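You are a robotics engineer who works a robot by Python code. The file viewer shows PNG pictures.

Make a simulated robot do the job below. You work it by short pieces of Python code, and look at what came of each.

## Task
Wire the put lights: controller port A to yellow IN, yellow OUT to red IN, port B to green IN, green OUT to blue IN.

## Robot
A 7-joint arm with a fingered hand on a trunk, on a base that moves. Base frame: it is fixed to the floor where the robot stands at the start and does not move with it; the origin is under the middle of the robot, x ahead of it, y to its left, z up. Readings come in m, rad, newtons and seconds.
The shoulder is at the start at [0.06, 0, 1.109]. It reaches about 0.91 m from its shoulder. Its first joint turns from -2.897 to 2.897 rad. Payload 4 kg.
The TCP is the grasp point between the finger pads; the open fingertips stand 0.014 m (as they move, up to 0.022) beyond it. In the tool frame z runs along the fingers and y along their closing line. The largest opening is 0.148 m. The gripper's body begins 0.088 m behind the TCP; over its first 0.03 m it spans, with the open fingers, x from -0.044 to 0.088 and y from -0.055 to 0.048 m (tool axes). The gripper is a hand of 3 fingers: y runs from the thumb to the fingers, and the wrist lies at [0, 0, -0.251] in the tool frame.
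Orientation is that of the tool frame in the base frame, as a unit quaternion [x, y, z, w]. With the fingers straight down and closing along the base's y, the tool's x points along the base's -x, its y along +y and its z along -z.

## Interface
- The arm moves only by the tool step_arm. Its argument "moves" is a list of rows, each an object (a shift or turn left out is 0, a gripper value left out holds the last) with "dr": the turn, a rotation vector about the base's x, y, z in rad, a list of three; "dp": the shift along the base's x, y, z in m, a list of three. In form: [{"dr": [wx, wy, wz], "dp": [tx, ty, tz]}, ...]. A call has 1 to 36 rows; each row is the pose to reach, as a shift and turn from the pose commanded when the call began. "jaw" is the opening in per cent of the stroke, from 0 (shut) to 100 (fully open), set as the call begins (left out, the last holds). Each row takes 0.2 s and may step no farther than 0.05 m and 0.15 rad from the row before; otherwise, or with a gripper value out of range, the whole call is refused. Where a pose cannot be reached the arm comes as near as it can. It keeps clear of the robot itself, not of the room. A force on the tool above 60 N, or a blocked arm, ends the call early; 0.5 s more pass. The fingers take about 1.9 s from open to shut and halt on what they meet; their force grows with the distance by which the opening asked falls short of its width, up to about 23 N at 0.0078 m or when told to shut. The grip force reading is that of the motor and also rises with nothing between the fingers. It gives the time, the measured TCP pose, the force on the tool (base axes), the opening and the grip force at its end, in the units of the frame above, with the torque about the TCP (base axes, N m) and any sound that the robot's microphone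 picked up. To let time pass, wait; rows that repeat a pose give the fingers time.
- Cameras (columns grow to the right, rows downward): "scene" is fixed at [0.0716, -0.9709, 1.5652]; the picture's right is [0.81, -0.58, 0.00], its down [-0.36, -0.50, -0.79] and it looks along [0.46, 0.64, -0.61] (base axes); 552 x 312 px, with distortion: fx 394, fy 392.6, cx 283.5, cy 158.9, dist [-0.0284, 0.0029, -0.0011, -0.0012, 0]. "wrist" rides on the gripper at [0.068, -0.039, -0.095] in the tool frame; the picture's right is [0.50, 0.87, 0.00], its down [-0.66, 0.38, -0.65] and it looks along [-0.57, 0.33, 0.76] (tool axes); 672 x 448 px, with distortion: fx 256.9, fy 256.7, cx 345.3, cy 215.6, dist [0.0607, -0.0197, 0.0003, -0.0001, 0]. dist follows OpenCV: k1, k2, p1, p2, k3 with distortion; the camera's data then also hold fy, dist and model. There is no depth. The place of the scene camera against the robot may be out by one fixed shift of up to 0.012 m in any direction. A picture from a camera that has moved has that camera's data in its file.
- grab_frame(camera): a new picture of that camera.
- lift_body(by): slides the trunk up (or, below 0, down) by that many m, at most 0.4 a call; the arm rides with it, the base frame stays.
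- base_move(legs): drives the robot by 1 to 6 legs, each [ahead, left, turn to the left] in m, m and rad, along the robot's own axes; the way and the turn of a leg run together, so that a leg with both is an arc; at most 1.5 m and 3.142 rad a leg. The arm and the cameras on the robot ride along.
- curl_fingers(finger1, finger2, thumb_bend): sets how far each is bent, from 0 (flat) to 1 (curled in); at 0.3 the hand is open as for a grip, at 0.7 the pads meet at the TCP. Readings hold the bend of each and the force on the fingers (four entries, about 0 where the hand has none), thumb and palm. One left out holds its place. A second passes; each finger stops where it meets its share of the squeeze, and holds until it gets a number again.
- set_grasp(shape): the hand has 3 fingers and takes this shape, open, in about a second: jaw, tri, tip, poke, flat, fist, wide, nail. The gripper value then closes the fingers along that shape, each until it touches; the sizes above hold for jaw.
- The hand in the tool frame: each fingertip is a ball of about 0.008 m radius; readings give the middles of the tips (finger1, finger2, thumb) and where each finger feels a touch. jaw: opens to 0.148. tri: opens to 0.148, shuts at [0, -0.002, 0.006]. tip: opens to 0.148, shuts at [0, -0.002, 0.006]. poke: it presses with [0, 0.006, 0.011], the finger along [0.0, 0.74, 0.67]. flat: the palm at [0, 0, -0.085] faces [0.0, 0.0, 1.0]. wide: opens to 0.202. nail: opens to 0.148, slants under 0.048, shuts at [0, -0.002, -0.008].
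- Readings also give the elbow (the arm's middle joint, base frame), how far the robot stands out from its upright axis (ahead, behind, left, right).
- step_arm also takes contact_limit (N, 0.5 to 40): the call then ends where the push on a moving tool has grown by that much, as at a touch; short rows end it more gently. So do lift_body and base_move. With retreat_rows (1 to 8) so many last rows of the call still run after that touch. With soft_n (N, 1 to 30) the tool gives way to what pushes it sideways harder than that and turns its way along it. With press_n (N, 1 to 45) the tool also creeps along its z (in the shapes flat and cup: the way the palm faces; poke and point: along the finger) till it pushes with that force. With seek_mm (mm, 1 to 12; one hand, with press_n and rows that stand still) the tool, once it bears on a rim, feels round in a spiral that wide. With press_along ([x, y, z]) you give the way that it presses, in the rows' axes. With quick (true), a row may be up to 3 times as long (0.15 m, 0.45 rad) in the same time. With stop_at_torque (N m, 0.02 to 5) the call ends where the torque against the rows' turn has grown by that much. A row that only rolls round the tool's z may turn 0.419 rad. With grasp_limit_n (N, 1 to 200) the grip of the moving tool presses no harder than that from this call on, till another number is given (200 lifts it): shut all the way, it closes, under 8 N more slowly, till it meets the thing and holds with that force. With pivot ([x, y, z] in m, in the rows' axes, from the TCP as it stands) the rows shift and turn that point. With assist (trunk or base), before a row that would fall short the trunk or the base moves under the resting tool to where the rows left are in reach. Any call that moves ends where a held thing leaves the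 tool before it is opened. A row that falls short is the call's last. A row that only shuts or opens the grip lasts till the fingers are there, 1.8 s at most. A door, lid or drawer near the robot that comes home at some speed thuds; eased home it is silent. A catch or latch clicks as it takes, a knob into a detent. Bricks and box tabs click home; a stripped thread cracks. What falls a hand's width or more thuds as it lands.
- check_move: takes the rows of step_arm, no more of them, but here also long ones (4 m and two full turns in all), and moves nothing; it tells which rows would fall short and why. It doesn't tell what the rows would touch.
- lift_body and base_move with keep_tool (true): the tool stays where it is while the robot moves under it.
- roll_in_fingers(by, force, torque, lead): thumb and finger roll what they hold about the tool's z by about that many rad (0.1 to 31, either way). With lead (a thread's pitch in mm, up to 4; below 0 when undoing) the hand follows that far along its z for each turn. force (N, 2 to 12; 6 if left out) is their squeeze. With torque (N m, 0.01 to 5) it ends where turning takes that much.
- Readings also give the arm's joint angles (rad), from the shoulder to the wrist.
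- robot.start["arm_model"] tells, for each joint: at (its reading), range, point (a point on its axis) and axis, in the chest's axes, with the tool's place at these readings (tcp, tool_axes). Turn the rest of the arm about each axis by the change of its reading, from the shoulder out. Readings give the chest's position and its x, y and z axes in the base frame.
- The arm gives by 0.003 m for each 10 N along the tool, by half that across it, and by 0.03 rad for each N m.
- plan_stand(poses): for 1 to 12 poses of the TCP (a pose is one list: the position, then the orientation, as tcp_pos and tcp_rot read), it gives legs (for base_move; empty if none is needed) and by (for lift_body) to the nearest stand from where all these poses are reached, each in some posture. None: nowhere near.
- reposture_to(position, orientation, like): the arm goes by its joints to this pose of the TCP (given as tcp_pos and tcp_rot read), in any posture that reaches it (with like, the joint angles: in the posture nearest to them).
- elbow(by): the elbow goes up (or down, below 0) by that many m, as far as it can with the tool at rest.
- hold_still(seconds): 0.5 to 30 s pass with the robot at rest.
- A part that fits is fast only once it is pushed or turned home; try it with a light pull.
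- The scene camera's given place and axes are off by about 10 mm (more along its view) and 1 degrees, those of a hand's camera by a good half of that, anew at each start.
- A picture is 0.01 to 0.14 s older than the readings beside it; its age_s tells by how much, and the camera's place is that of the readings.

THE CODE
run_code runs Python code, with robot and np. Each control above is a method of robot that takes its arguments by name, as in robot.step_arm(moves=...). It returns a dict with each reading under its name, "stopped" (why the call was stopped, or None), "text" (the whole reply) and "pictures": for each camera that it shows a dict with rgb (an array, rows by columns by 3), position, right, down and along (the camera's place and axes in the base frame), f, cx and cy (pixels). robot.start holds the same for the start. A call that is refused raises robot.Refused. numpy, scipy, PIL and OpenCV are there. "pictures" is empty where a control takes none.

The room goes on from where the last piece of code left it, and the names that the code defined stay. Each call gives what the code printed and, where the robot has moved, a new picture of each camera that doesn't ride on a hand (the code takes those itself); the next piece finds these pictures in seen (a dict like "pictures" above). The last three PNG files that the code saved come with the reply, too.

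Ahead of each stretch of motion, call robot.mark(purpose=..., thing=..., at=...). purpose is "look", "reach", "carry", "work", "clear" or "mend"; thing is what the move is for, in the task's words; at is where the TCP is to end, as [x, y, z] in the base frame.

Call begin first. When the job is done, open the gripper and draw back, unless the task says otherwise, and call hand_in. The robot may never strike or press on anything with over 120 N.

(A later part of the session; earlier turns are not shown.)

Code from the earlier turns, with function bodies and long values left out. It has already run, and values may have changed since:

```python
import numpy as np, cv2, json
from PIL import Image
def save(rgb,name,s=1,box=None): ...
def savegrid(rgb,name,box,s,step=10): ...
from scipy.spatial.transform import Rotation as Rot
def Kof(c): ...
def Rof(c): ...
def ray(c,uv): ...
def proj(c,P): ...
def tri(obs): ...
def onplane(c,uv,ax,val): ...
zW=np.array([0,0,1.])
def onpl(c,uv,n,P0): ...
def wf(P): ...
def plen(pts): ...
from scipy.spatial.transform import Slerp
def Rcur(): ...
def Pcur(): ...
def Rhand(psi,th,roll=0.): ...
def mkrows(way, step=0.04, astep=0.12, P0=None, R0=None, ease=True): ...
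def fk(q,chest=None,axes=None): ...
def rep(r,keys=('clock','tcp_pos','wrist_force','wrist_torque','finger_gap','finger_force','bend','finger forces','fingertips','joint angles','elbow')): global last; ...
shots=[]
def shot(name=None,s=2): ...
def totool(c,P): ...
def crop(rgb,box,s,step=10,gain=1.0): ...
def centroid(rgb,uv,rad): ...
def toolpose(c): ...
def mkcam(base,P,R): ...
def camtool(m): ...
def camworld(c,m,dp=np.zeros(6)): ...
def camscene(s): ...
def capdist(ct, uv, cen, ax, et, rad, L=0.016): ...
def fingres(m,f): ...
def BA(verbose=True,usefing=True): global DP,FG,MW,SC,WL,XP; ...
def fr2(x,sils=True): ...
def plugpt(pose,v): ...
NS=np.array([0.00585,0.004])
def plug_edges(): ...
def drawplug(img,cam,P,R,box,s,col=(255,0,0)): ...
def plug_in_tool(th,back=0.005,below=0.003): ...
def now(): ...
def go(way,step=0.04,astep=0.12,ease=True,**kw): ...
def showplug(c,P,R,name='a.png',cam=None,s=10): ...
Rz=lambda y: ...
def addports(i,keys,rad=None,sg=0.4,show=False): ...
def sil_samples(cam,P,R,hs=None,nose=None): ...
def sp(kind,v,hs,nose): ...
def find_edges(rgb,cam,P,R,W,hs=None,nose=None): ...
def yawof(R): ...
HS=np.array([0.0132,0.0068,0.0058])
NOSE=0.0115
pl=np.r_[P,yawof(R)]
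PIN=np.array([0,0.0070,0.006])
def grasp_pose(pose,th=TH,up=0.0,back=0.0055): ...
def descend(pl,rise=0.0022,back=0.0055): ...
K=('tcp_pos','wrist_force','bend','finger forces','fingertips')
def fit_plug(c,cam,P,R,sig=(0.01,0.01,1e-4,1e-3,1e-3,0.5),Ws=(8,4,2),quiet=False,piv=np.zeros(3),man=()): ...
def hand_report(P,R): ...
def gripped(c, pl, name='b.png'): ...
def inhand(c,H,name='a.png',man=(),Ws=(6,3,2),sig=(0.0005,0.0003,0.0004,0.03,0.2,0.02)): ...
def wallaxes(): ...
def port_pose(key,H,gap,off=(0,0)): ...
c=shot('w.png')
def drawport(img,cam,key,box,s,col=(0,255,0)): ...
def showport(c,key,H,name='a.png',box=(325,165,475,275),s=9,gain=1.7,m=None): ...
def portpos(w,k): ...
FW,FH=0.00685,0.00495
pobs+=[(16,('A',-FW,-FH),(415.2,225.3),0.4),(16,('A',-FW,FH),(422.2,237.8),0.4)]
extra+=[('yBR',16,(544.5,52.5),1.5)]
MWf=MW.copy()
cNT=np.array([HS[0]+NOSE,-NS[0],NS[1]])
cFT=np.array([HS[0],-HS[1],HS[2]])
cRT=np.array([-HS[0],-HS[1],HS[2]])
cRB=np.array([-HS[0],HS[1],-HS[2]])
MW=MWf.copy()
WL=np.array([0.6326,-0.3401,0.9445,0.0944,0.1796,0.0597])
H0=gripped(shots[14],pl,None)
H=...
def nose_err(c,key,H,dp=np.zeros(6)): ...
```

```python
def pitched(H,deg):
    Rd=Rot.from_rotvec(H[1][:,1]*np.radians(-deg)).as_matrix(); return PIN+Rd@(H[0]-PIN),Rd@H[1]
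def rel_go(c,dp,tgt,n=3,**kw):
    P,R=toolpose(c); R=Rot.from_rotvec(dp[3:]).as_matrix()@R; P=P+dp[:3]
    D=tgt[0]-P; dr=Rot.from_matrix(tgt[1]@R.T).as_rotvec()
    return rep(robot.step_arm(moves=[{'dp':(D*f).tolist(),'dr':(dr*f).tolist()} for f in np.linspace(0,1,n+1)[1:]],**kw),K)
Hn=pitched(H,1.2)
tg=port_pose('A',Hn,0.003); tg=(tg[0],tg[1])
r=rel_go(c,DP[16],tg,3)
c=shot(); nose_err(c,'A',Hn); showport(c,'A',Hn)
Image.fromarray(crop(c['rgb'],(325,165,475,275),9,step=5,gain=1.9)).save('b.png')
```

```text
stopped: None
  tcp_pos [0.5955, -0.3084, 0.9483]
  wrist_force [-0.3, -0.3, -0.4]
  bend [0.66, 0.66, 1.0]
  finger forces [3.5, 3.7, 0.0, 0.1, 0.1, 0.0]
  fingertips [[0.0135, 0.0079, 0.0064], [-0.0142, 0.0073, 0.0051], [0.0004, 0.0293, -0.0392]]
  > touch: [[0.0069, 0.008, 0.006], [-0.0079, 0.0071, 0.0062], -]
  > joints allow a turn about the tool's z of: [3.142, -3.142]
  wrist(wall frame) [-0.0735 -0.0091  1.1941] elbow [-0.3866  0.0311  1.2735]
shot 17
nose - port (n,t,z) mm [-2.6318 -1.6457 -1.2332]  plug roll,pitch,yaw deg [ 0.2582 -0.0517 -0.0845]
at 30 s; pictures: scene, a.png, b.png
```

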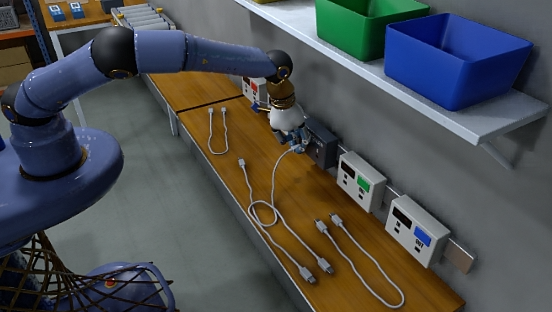

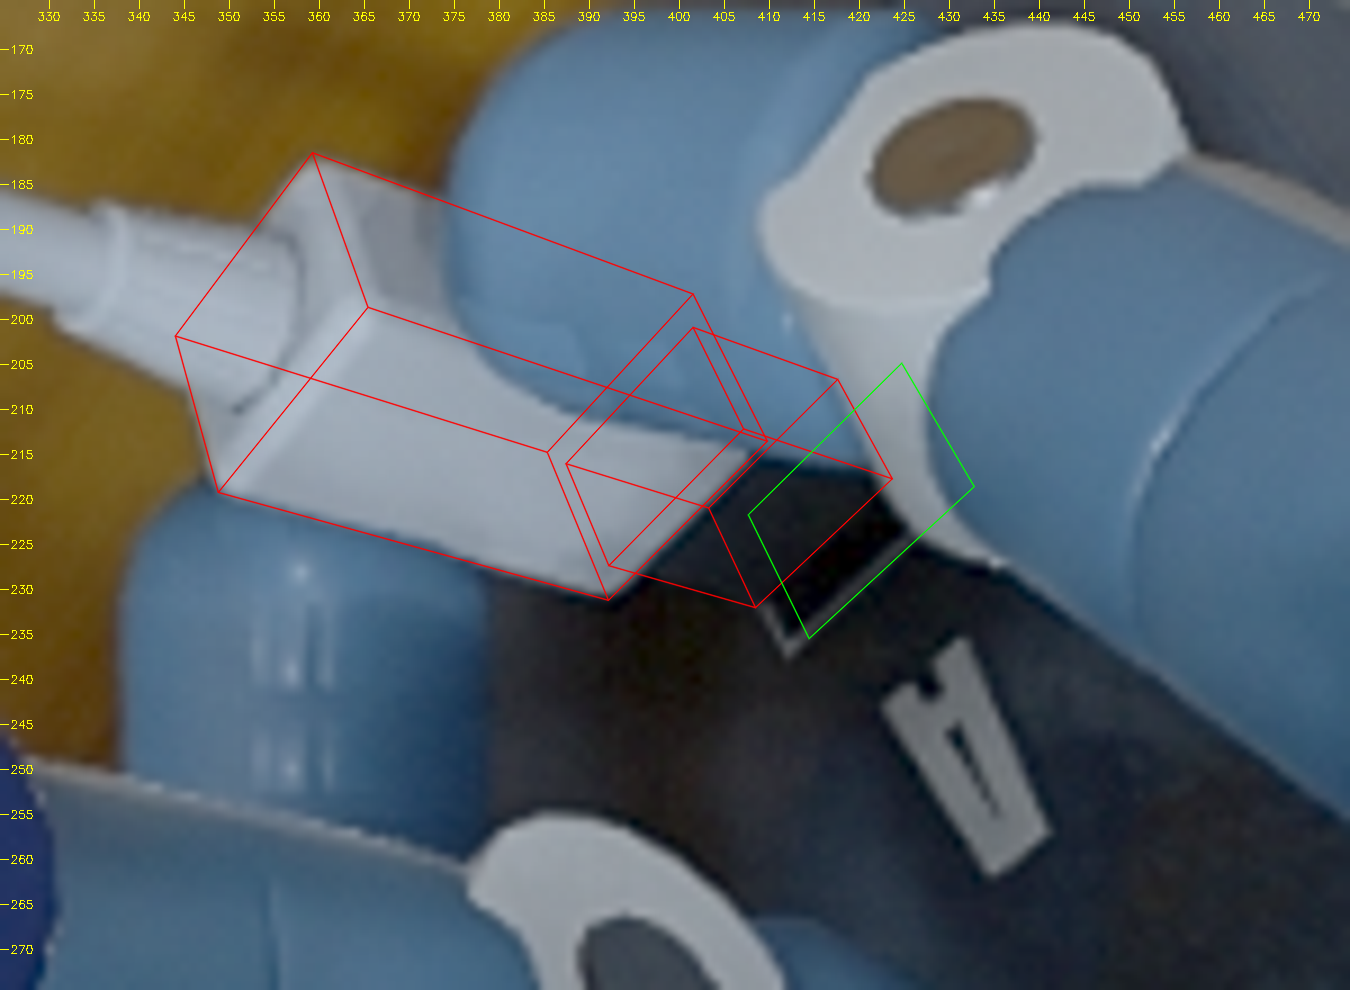

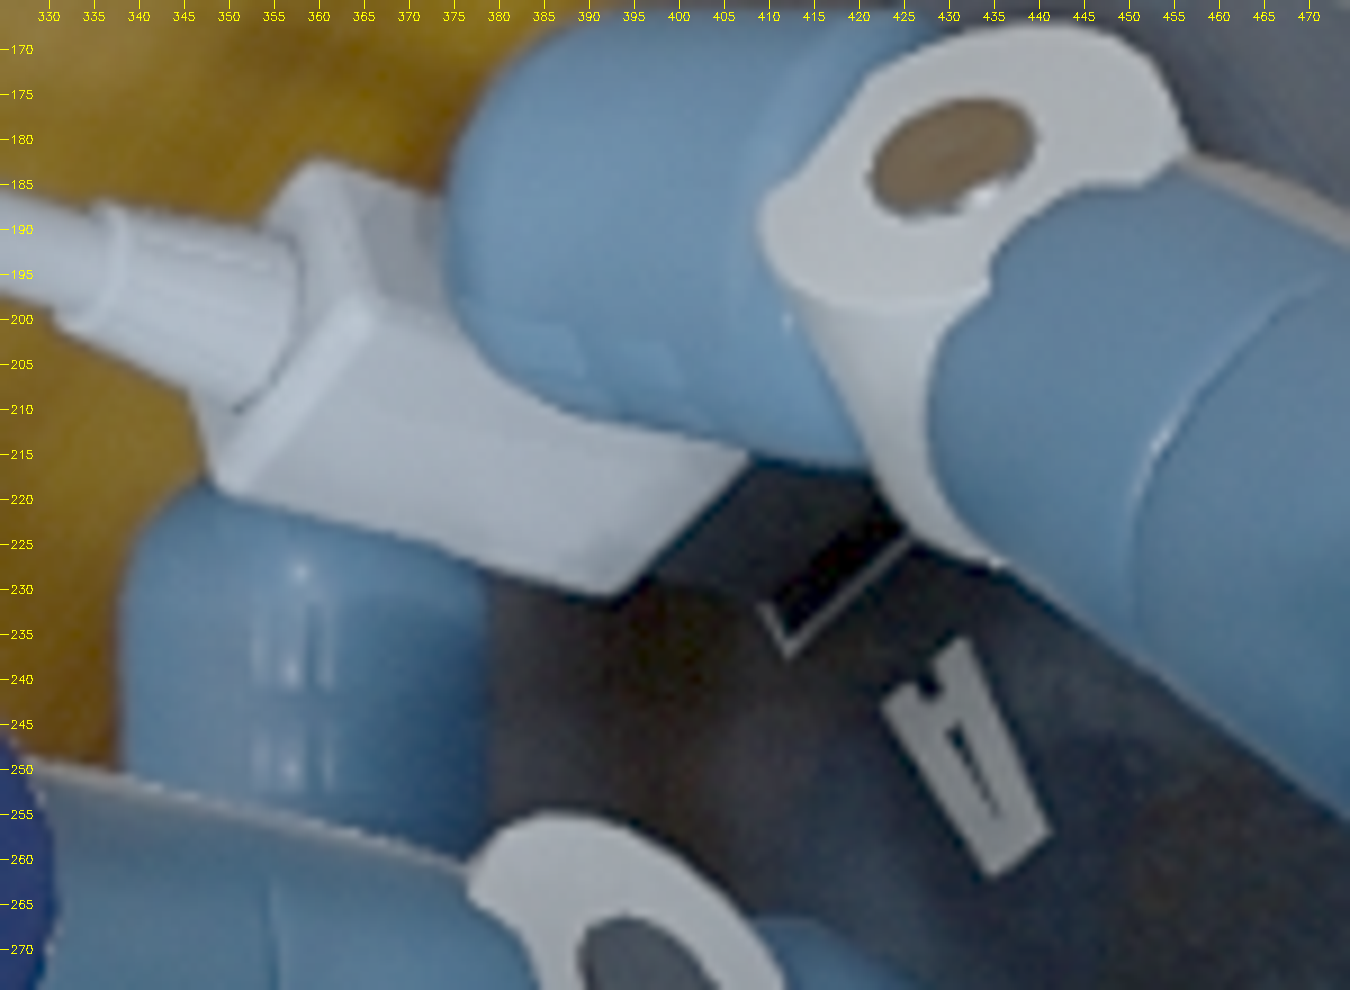

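```python
H=inhand(c,H,man=[(cNT,(408.3,231.5)),(cFT,(392.2,231.0)),(cRT,(349.3,219.7)),(cRB,(359,181.7))],Ws=(0,2),name=None)
pobs+=[(17,('A',-FW,FH),(412.2,237.1),0.4)]
extra+=[('A_l1',16,(432.8,243.6),0.4),('A_l1',17,(422.6,243.2),0.4),('A_l2',16,(446.3,262.2),0.4),('A_l2',17,(435.2,262.4),0.4)]
def port_shift(c,key,obs):
    # shift of the port in its face that explains the seen corners
    cw=camworld(c,MW); n,t=wallaxes(); d=np.mean([onpl(cw,uv,n,WL[:3])-portpos(WL,(key,a_*FW,b_*FH)) for (a_,b_),uv in obs],axis=0); return np.array([0,d@t,d[2]])
ps=port_shift(c,'A',[((-1,1),(412.2,237.1))]); e=nose_err(c,'A',H)-ps; print('port shift',ps*1000,'error',e*1000)
o,d=ray(camworld(c,MW),(410,233)); n,t=wallaxes(); print('line of sight',d@n,d@t,d[2])
so=BA(False); nose_err(c,'A',H,DP[17]); print(DP[17]*1000,WL)
```

```text
edges 18 rms px 0.45 shift mm [-0.051   0.0359  0.0728] turn deg [-0.631  -0.2555  0.0077]
in hand: centre [-0.0001  0.0093  0.0088] pinch in plug [-0.0029  0.      0.0022] roll,pitch,yaw deg [-1.1778 -6.4173 -1.5049]
nose - port (n,t,z) mm [-2.7213 -1.6281 -1.6136]  plug roll,pitch,yaw deg [-0.372   0.8933 -0.0683]
port shift [ 0.     -1.6429 -0.1344] error [-2.7213  0.0148 -1.4792]
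line of sight 0.6968345811118755 -0.455352469304977 -0.5541441105565381
nose - port (n,t,z) mm [-2.0407 -0.6747 -2.1053]  plug roll,pitch,yaw deg [-0.3681  0.8965 -0.0257]
[ 0.2406  0.5519 -0.1376  0.0806  0.0513  0.2788] [ 0.6321 -0.3405  0.9449  0.0946  0.1795  0.0597]
at 30 s; pictures: none, as the robot has not moved
```

```python
robot.mark(purpose='work',thing='plug into controller port A',at=[0.609,-0.310,0.950])
n,t=wallaxes(); off=t*0.0002+zW*0.0016
rows=[{'dp':(off+n*s).tolist()} for s in (0.0005,0.0015,0.0025,0.0035,0.005,0.0065,0.008)]
r=rep(robot.step_arm(moves=rows,contact_limit=2.5),K)
c=shot(); nose_err(c,'A',H); showport(c,'A',H)
```

```text
stopped: stopped in row 7: the force on the tool changed by as much as was asked; the commanded pose now lies on the row's line, as far along as the tool got
  tcp_pos [0.6003, -0.3084, 0.9517]
  wrist_force [-0.6, -0.5, 0.8]
  bend [0.66, 0.66, 1.0]
  finger forces [3.9, 4.1, 0.0, 0.1, 0.0, 0.0]
  fingertips [[0.0128, 0.0062, 0.0069], [-0.0133, 0.006, 0.0058], [0.0004, 0.0293, -0.0392]]
  > touch: [[0.0066, 0.0059, 0.0059], [-0.0079, 0.0063, 0.0057], -]
  > joints allow a turn about the tool's z of: [3.142, -3.142]
  > stopped in row 7: the force on the tool changed by as much as was asked; the commanded pose now lies on the row's line, as far along as the tool got
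  wrist(wall frame) [-0.0692 -0.0086  1.1968] elbow [-0.3833  0.0326  1.2715]
shot 18
nose - port (n,t,z) mm [0.9846 0.6735 1.3627]  plug roll,pitch,yaw deg [-0.5003  0.9624 -0.0346]
at 31 s; pictures: scene, a.png
```

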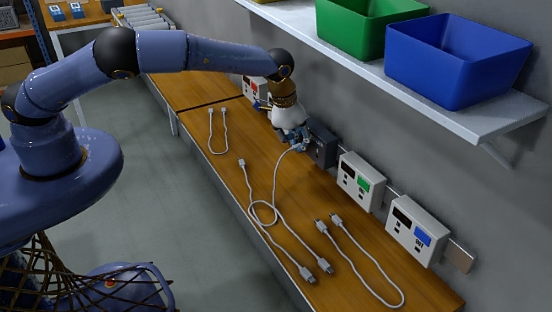

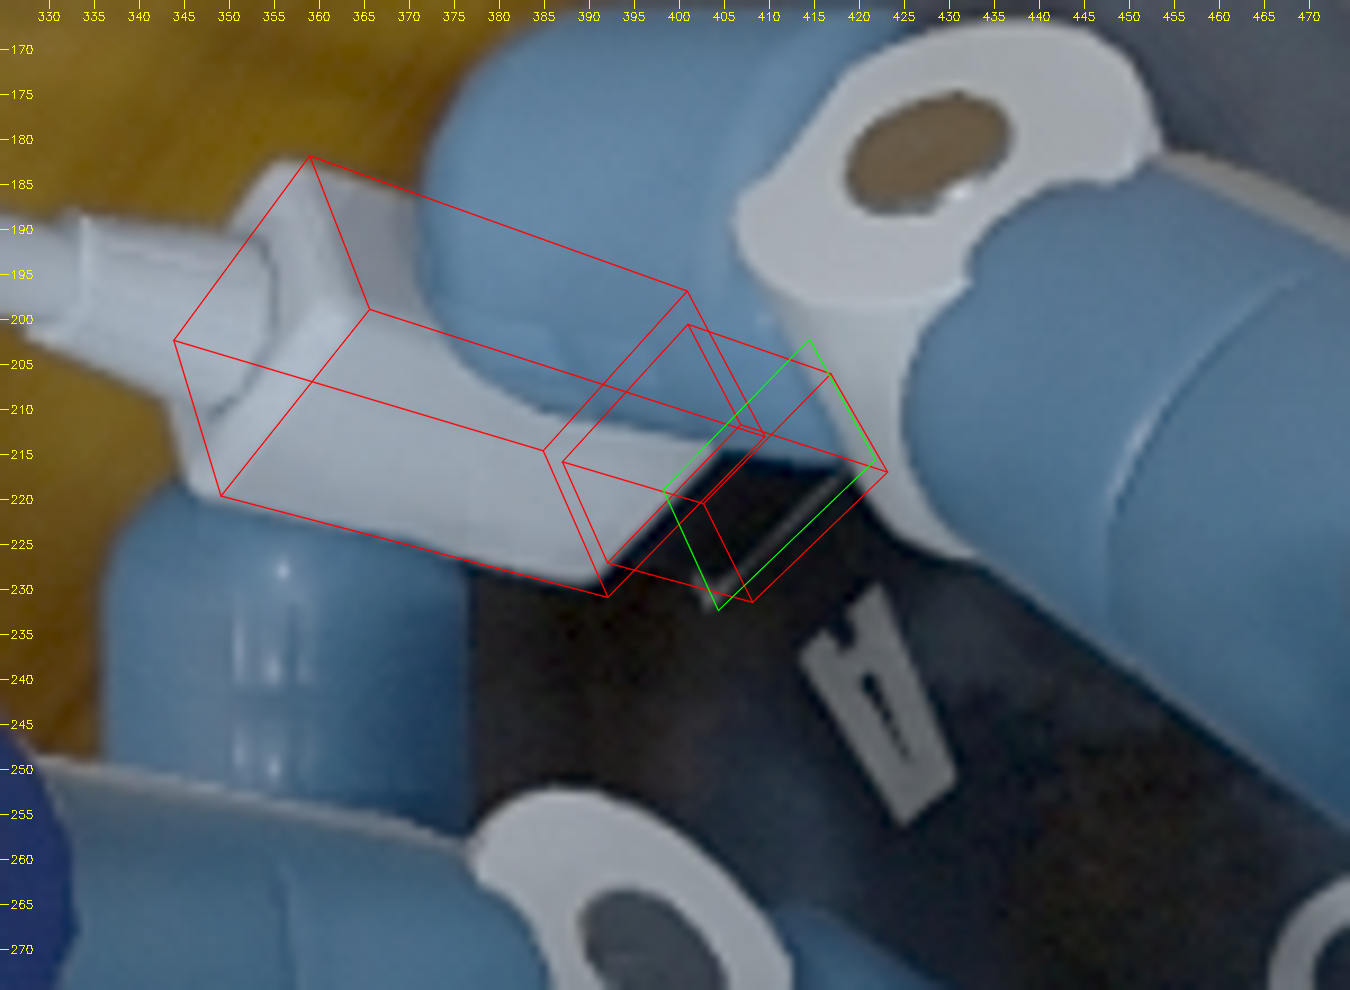

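```python
def avgshot(nn=6):
    ims=[robot.grab_frame(camera='wrist')['pictures']['wrist']['rgb'].astype(float) for i in range(nn)]; print('frame diff',np.abs(ims[0]-ims[-1]).mean()); return np.mean(ims,0)
im=avgshot()
def bright(im,k): return np.clip(im*k,0,255)
Image.fromarray(np.hstack([crop(bright(shots[17]['rgb'].astype(float),3.5),(385,205,430,245),16,step=5,gain=1.2),crop(bright(im,3.5),(385,205,430,245),16,step=5,gain=1.2)])).save('b.png')
H2=inhand(c,H,man=[(cFT,(389.5,229.7)),(cRT,(346.3,219.6)),(cRB,(356,181.7))],Ws=(0,2),name=None,sig=(0.003,0.0004,0.0005,0.02,0.1,0.02))
ps=port_shift(c,'A',[((-1,1),(403.0,231.4))]); e=nose_err(c,'A',H2)-ps; print('port shift',ps*1000,'error',e*1000)
print(proj(camtool(MW),H2[0]+H2[1]@cNT))
```

```text
frame diff 3.952654434169501
edges 16 rms px 0.49 shift mm [-1.6068 -0.1734  0.1412] turn deg [0.0921 1.8519 0.0567]
in hand: centre [-0.0003  0.0077  0.0083] pinch in plug [-0.0013  0.0002  0.0021] roll,pitch,yaw deg [-1.0642 -4.5662 -1.4616]
nose - port (n,t,z) mm [-0.7185  0.5261  0.6438]  plug roll,pitch,yaw deg [-0.4072  2.8145  0.0132]
port shift [ 0.     -0.502  -1.0301] error [-0.7185  1.0281  1.6739]
[[405.2538 229.8869]]
at 31 s; pictures: b.png
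```

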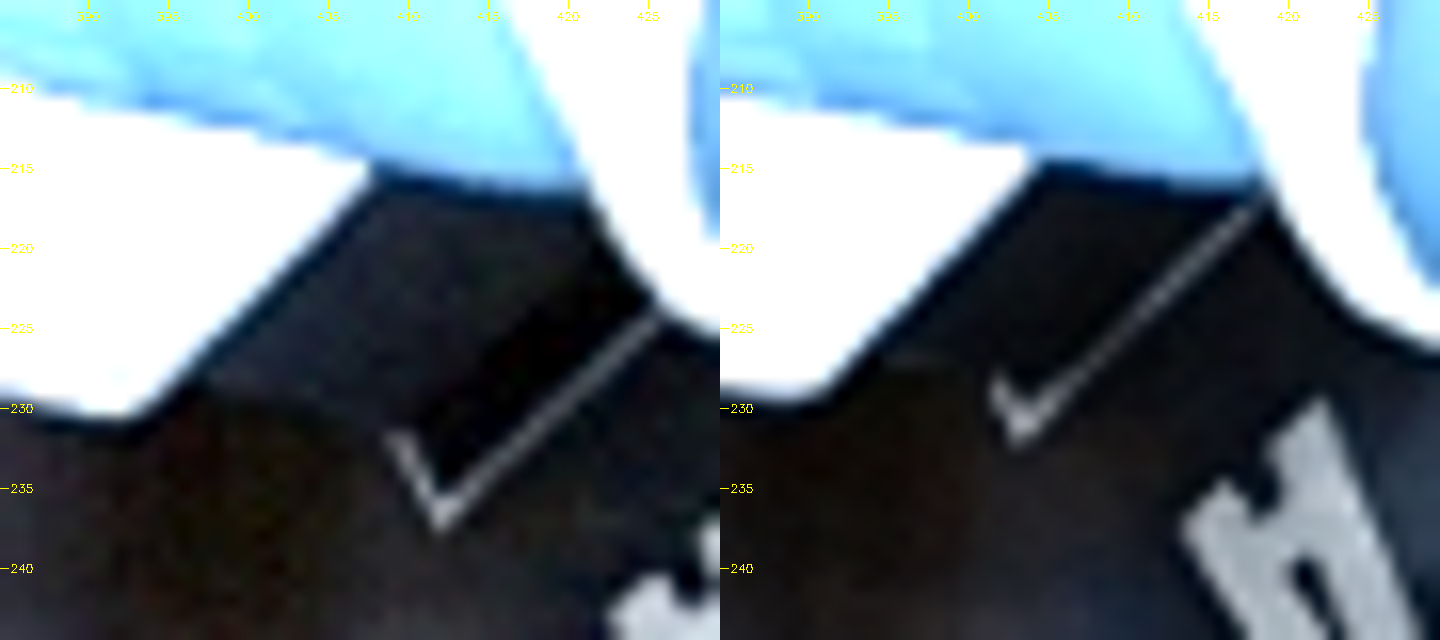

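```python
off=-t*0.0004-zW*0.0014
rows=[{'dp':(off+n*s).tolist()} for s in (0.0005,0.002,0.0035,0.005,0.0065)]
r=rep(robot.step_arm(moves=rows,contact_limit=4),K)
c=shot(); nose_err(c,'A',H2); showport(c,'A',H2)
```

```text
stopped: None
  tcp_pos [0.606, -0.3096, 0.951]
  wrist_force [-5.0, -0.2, 1.0]
  bend [0.67, 0.67, 1.0]
  finger forces [3.8, 3.9, 0.0, 0.0, 1.3, 0.0]
  fingertips [[0.0128, 0.0062, 0.0069], [-0.0143, 0.0044, 0.006], [0.0004, 0.0293, -0.0392]]
  > touch: [[0.0073, 0.0065, 0.0055], [-0.0081, 0.0047, 0.0059], [-0.005, 0.0369, -0.0352]]
  > joints allow a turn about the tool's z of: [3.142, -3.142]
  wrist(wall frame) [-0.0636 -0.0089  1.1959] elbow [-0.3796  0.0302  1.2633]
shot 19
nose - port (n,t,z) mm [ 5.1695 -2.1611 -1.0827]  plug roll,pitch,yaw deg [-0.3533  2.8532  0.0631]
at 33 s; pictures: scene, a.png
```

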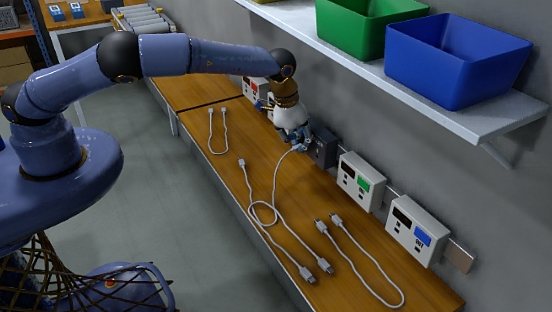

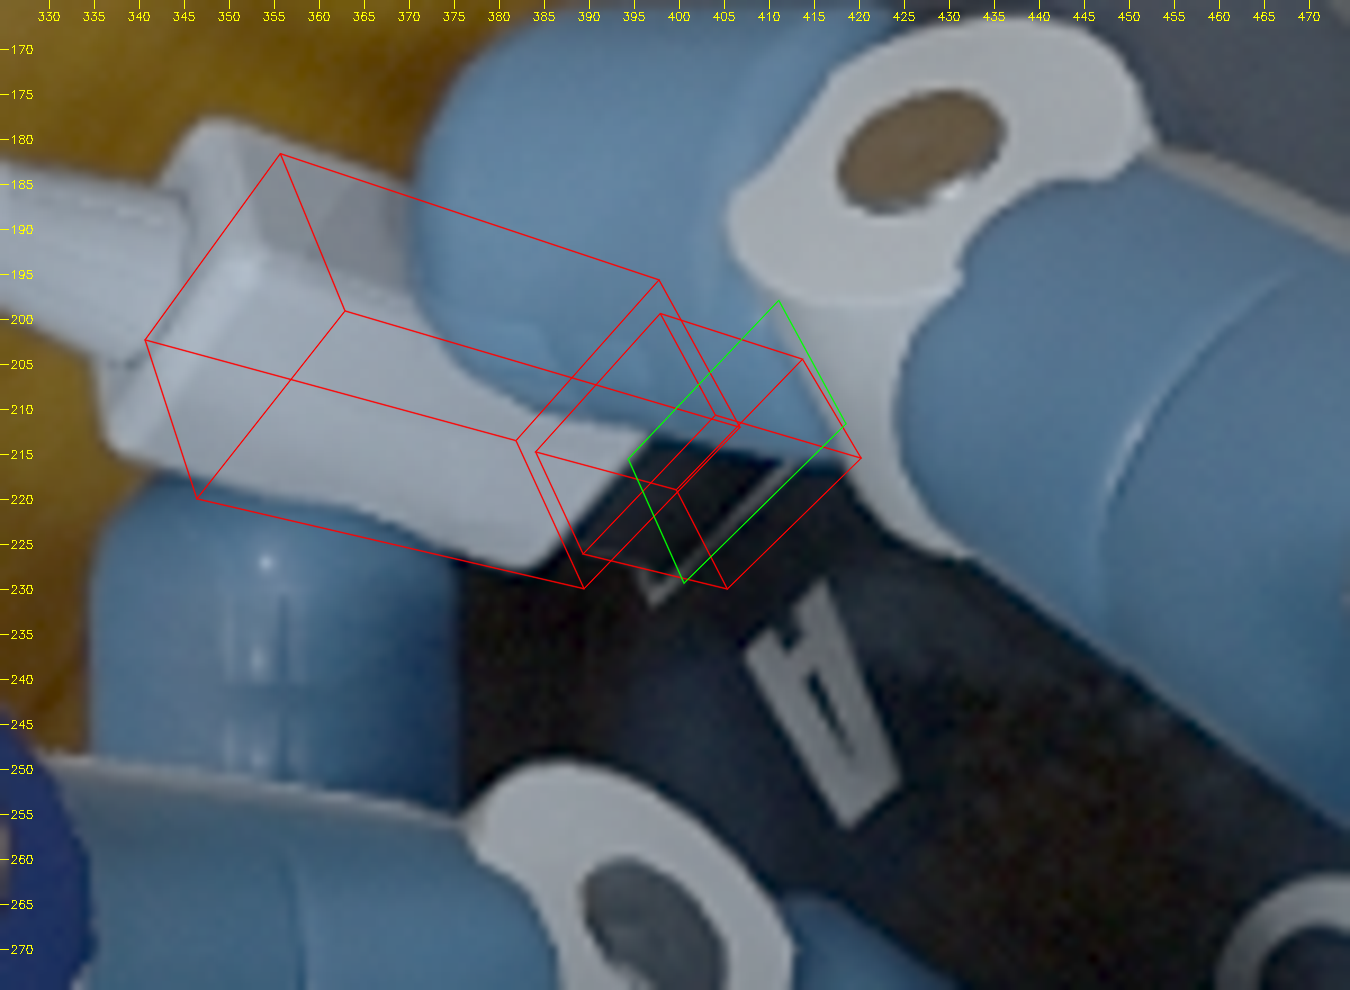

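```python
im18=im; im=avgshot(12)
Image.fromarray(np.hstack([crop(bright(im18,5),(383,208,423,243),18,step=5,gain=1.2),crop(bright(im,5),(377,208,417,243),18,step=5,gain=1.2)])).save('b.png')
c15=camworld(shots[15],MW,DP[15])
for uv in [(70.6,403),(111.4,393.9),(106.4,418.2),(64.6,428.2),(69.2,400.8),(113.6,391.2),(108,420.3),(61.6,431.6)]:
    P=onpl(c15,uv,n,WL[:3])-portpos(WL,'A'); print(np.round([P@t*1000,P[2]*1000],2))
Image.fromarray(np.hstack([crop(shots[16]['rgb'],(170,265,255,315),10,step=5,gain=1.5),crop(shots[15]['rgb'],(395,75,465,125),10,step=5,gain=1.5)])).save('a.png')
```

```text
frame diff 2.3253901821145124
[-6.6 -4.5]
[ 6.48 -4.56]
[6.52 4.39]
[-6.39  4.31]
[-7.25 -5.46]
[ 7.05 -5.46]
[7.21 5.32]
[-7.05  5.26]
at 33 s; pictures: b.png, a.png
```

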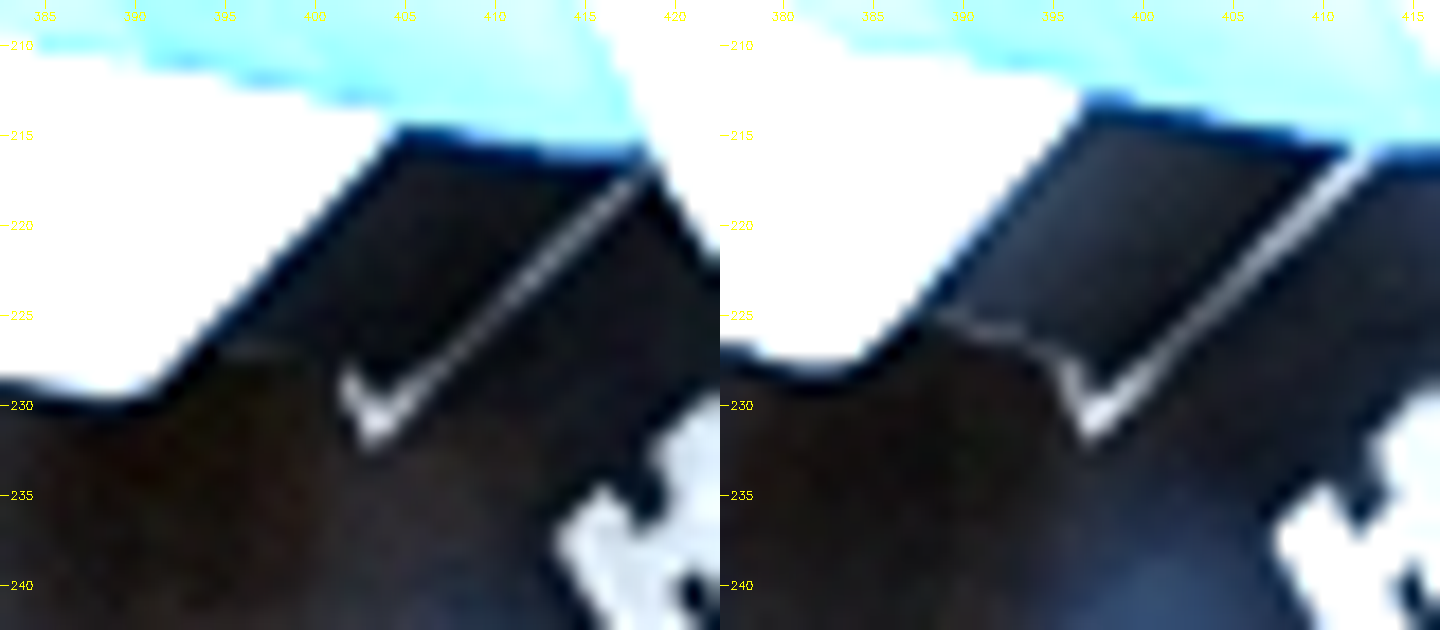

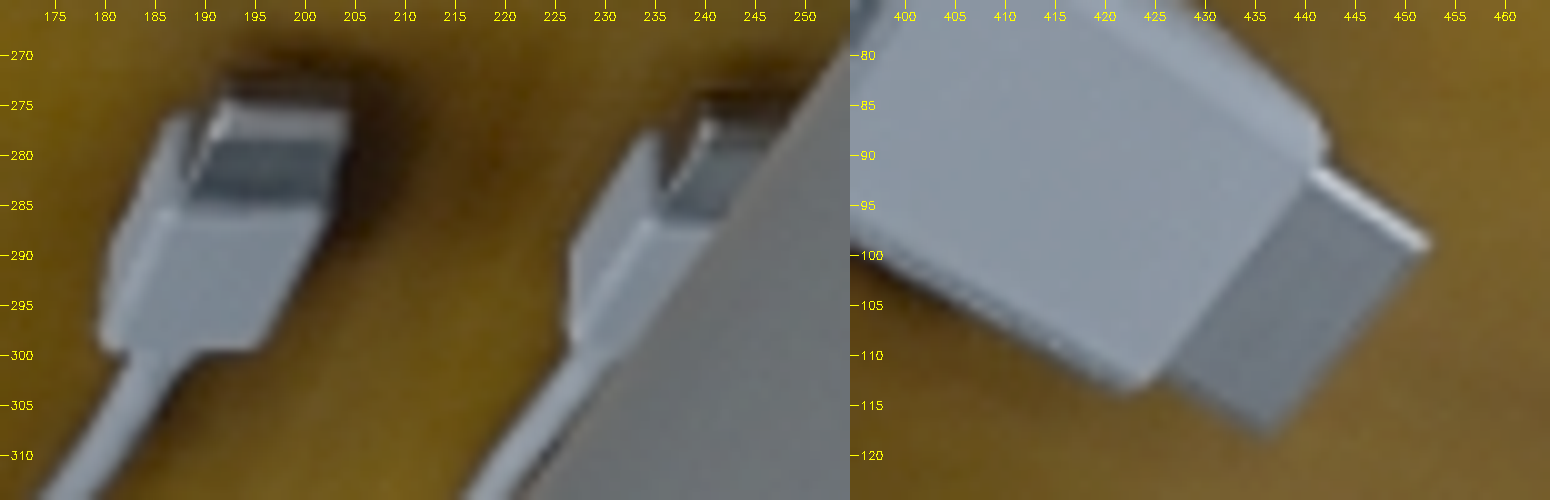

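```python
robot.mark(purpose='mend',thing='plug into controller port A',at=[0.604,-0.311,0.950])
P0,R0=toolpose(c); print('thumb touch n',(P0+R0@np.array([-0.005,0.0369,-0.0352])-WL[:3])@n)
PINn=np.array([0,0.0055,0.0058])
def pivot_rows(deg,shift,N,pin=None):
    P0,R0=now(); v=-R0@(PIN if pin is None else pin); rows=[]
    for f in np.linspace(0,1,N+1)[1:]:
        w=-t*np.radians(deg)*f; rows.append({'dr':w.tolist(),'dp':(Rot.from_rotvec(w).apply(v)-v+np.array(shift)*min(1,2*f)).tolist()})
    return rows
r=rep(robot.step_arm(moves=pivot_rows(14,-n*0.0015,6,PINn)),K)
c=shot(); showport(c,'A',None)
im=avgshot(8); Image.fromarray(crop(bright(im,3),(370,195,420,240),18,step=5,gain=1.2)).save('b.png')
```

```text
thumb touch n -0.000318113951519269
stopped: None
  tcp_pos [0.6048, -0.3084, 0.9488]
  wrist_force [-0.8, 0.7, -1.4]
  bend [0.65, 0.65, 0.99]
  finger forces [1.7, 1.9, 0.0, 0.0, 0.0, 0.1]
  fingertips [[0.0136, 0.0096, 0.0061], [-0.0146, 0.0101, 0.0061], [-0.0005, 0.0275, -0.039]]
  > touch: [[0.0064, 0.01, 0.0054], [-0.0087, 0.01, 0.0064], -]
  > joints allow a turn about the tool's z of: [3.316, -3.142]
  wrist(wall frame) [-0.1225 -0.0069  1.1742] elbow [-0.4269  0.0115  1.2881]
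shot 20
frame diff 0.8098792251275511
at 34 s; pictures: scene, a.png, b.png
```

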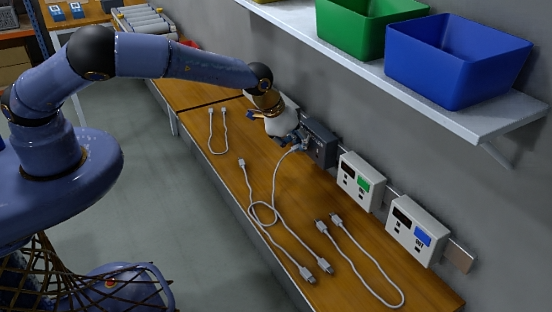

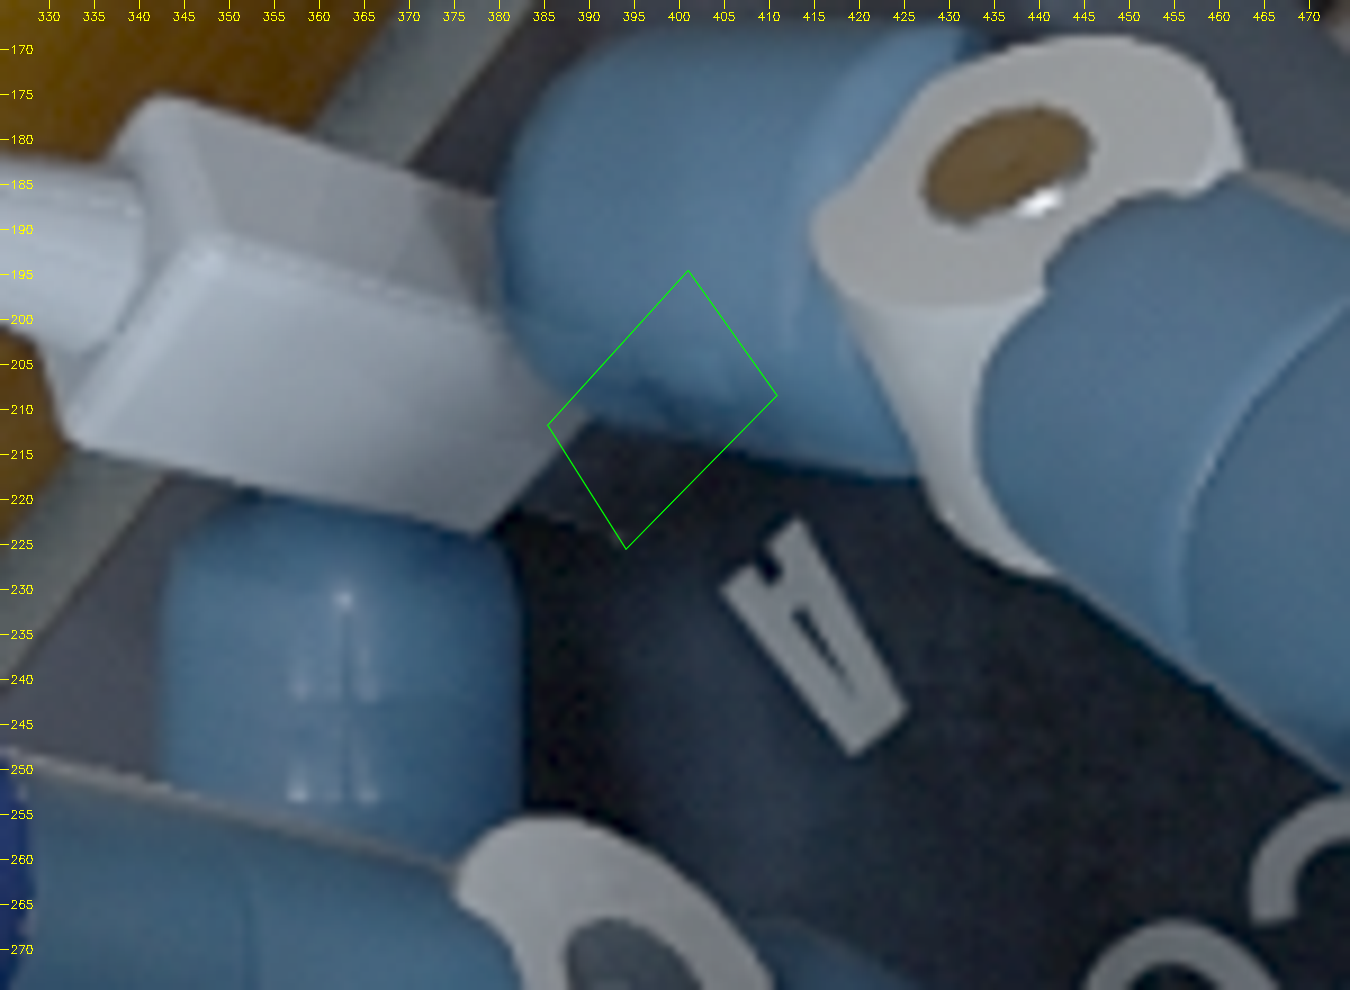

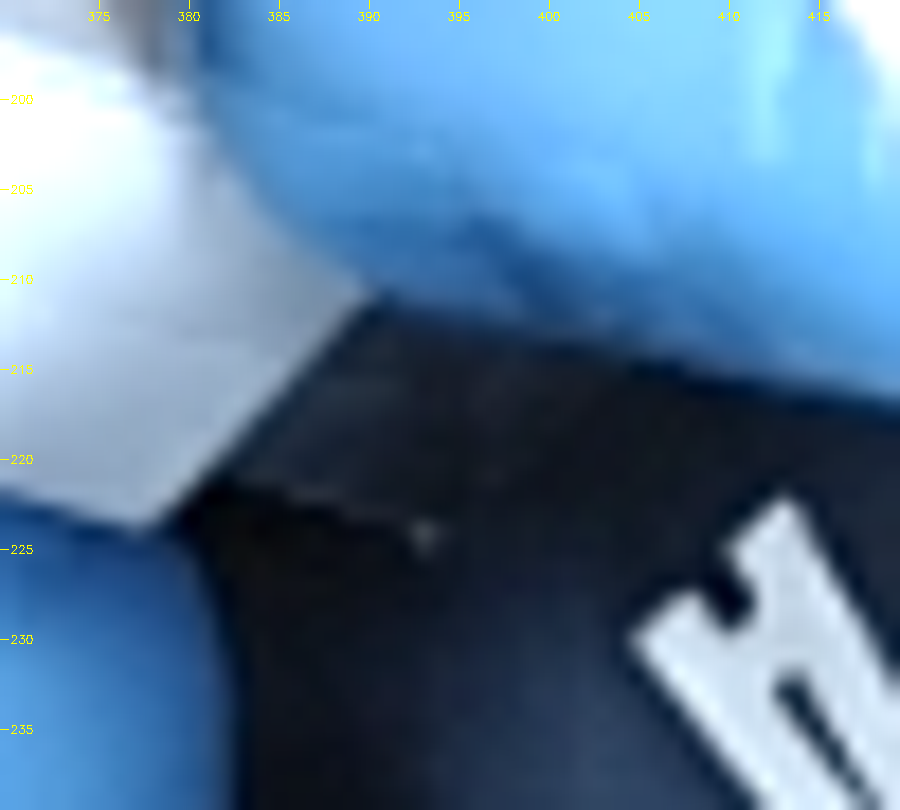

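```python
cRTn=np.array([-HS[0],HS[1],HS[2]])
def fitman(c,H,man,sig=(0.01,0.0005,0.001,0.05,0.2,0.05),pin=None):
    P,R=fit_plug(c,camtool(MW),*H,sig=sig,Ws=(0,),piv=H[1].T@((PIN if pin is None else pin)-H[0]),man=man); hand_report(P,R); return P,R
H19=fitman(shots[19],H2,[(cFT,(383.3,228.6)),(cRT,(336.2,214.3)),(cRB,(348,176.6)),(cRTn,(353.5,193.3))]); nose_err(shots[19],'A',H19)
H20=fitman(c,H19,[(cFT,(377.6,224.7)),(cRT,(331.3,213.9)),(cRB,(342.3,174)),(cRTn,(348.8,191.8)),(cNT,(393.3,223.7))]); nose_err(c,'A',H20)
showport(c,'A',H20,box=(310,165,460,275))
# camera shifts between the close views, from the port corner and the letter
feat={16:[(422.2,237.8),(432.8,243.6),(446.3,262.2),(441.5,236.7)],17:[(412.2,237.1),(422.6,243.2),(435.2,262.4),(431.5,235.2)],18:[(403,231.4),(413.4,237.5),(425.2,256.5),(422.3,229.4)],19:[(397.2,231.3),(407.3,237.3),(418.8,256.8),(416.2,229)]}
for i,f in feat.items():
    cw=camworld(shots[i],MW); Q=np.array([onpl(cw,uv,n,WL[:3])-portpos(WL,'A') for uv in f]); print(i,np.round(np.c_[Q@t,Q[:,2]].ravel()*1000,1),' cam n',(cw['position']-WL[:3])@n)
savegrid(seen['scene']['rgb'],'c.png',(240,105,340,205),9)
```

```text
edges 8 rms px 0.4 shift mm [-4.4821  0.2972 -0.623 ] turn deg [ 0.1885 -4.9437  0.1453]
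in hand: centre [0.0001 0.0034 0.0077] pinch in plug [ 0.0033 -0.0001  0.0023] roll,pitch,yaw deg [-0.9446 -9.5105 -1.2628]
nose - port (n,t,z) mm [ 0.8547 -1.789   0.7535]  plug roll,pitch,yaw deg [-0.1582 -2.0899  0.2187]
edges 10 rms px 0.44 shift mm [-3.3482  0.3368 -0.6297] turn deg [ 0.569   6.3249 -1.1277]
in hand: centre [ 0.0006 -0.0002  0.0073] pinch in plug [ 0.0065 -0.0004  0.0033] roll,pitch,yaw deg [-0.2123 -3.2012 -2.3878]
nose - port (n,t,z) mm [-2.8541  1.3751  2.396 ]  plug roll,pitch,yaw deg [ 0.3478 -9.816  -1.0461]
16 [-7.   5.4 -3.1 12.3 -2.  25.   3.4 12.4]  cam n -0.12215209786514698
17 [-7.7  5.  -3.8 12.  -2.5 24.3  2.6 11.9]  cam n -0.09987457671489897
18 [-7.4  3.9 -3.1 11.4 -1.8 24.   3.5 11.5]  cam n -0.09656957342188915
19 [-9.2  4.4 -5.1 11.7 -3.9 24.1  1.4 11.7]  cam n -0.0906741082045175
at 34 s; pictures: a.png, c.png
```

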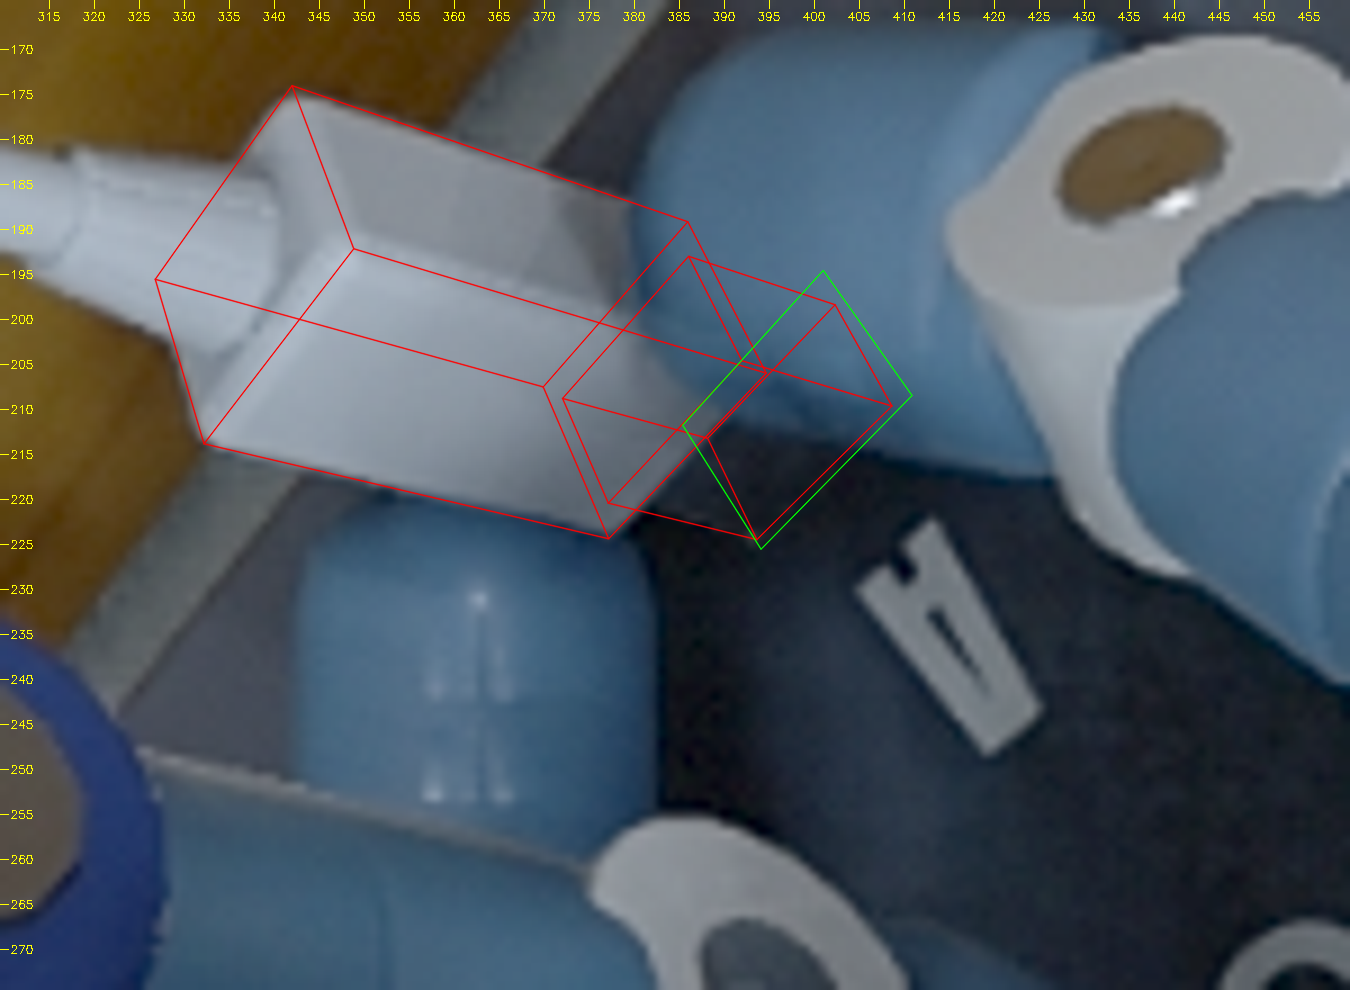

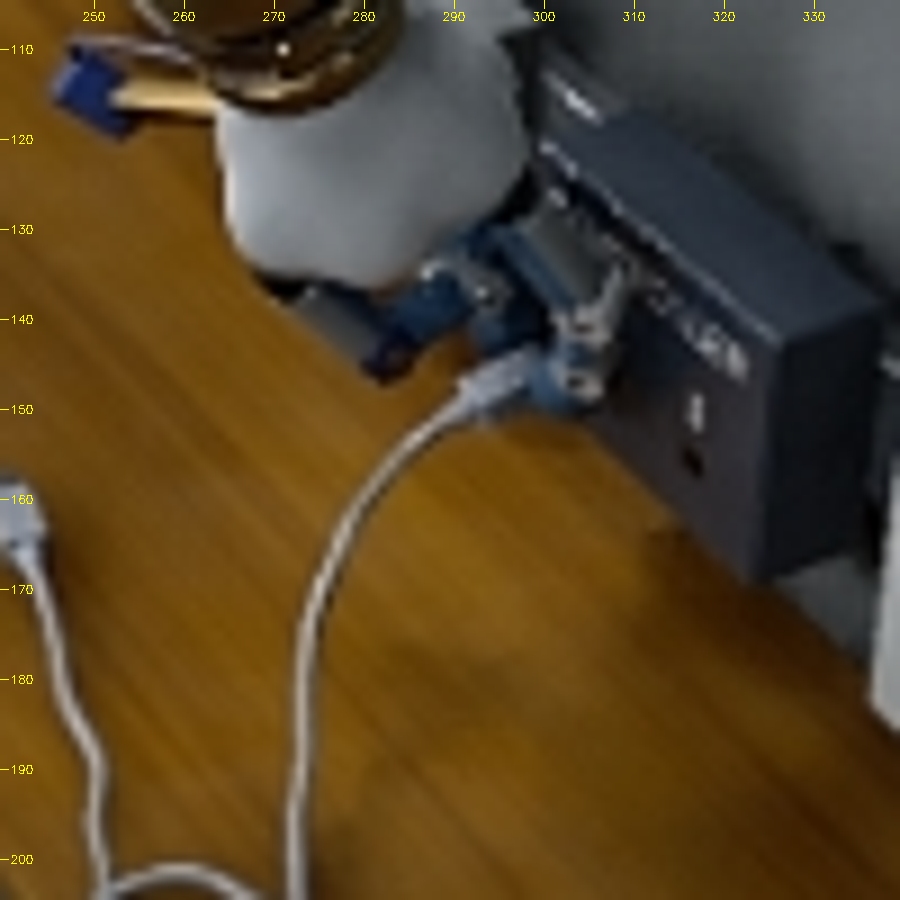

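```python
robot.mark(purpose='mend',thing='plug for controller port A: set down and grip anew',at=[0.58,-0.285,0.875])
A=portpos(WL,'A'); psiW=-WL[3]
Rd=Rhand(psiW,np.radians(22))
P0,R0=now()
Pd=np.r_[(A-n*0.058+t*0.022)[:2],0.888]
r=go([(P0-n*0.018-zW*0.008+t*0.003,Slerp([0,1],Rot.from_matrix([R0,Rd]))(0.3).as_matrix()),(Pd,Rd)],step=0.014)
c=shot('w.png')
```

```text
stopped: None
  clock 36.0
  tcp_pos [0.5813, -0.2851, 0.8878]
  wrist_force [-0.8, -1.0, 0.3]
  wrist_torque [-0.03, -0.03, 0.03]
  finger forces [2.0, 1.9, 0.0, 0.1, 0.0, 0.1]
  fingertips [[0.0136, 0.0096, 0.0061], [-0.0146, 0.0101, 0.0061], [-0.0005, 0.0275, -0.039]]
  joint angles [-2.004, -0.953, -2.292, 1.62, -0.906, 0.588, 0.143]
  > touch: [[0.0075, 0.0102, 0.0064], [-0.0076, 0.01, 0.0071], -]
  > joints allow a turn about the tool's z of: [3.142, -3.316]
  wrist(wall frame) [-0.1316  0.0182  1.1204] elbow [-0.4133  0.0172  1.2834]
  rows 6 off by mm [ 1.0832 -0.0037  0.5825] deg [-0.1713  0.0385  0.4312]
shot 21
at 36 s; pictures: scene, w.png
```

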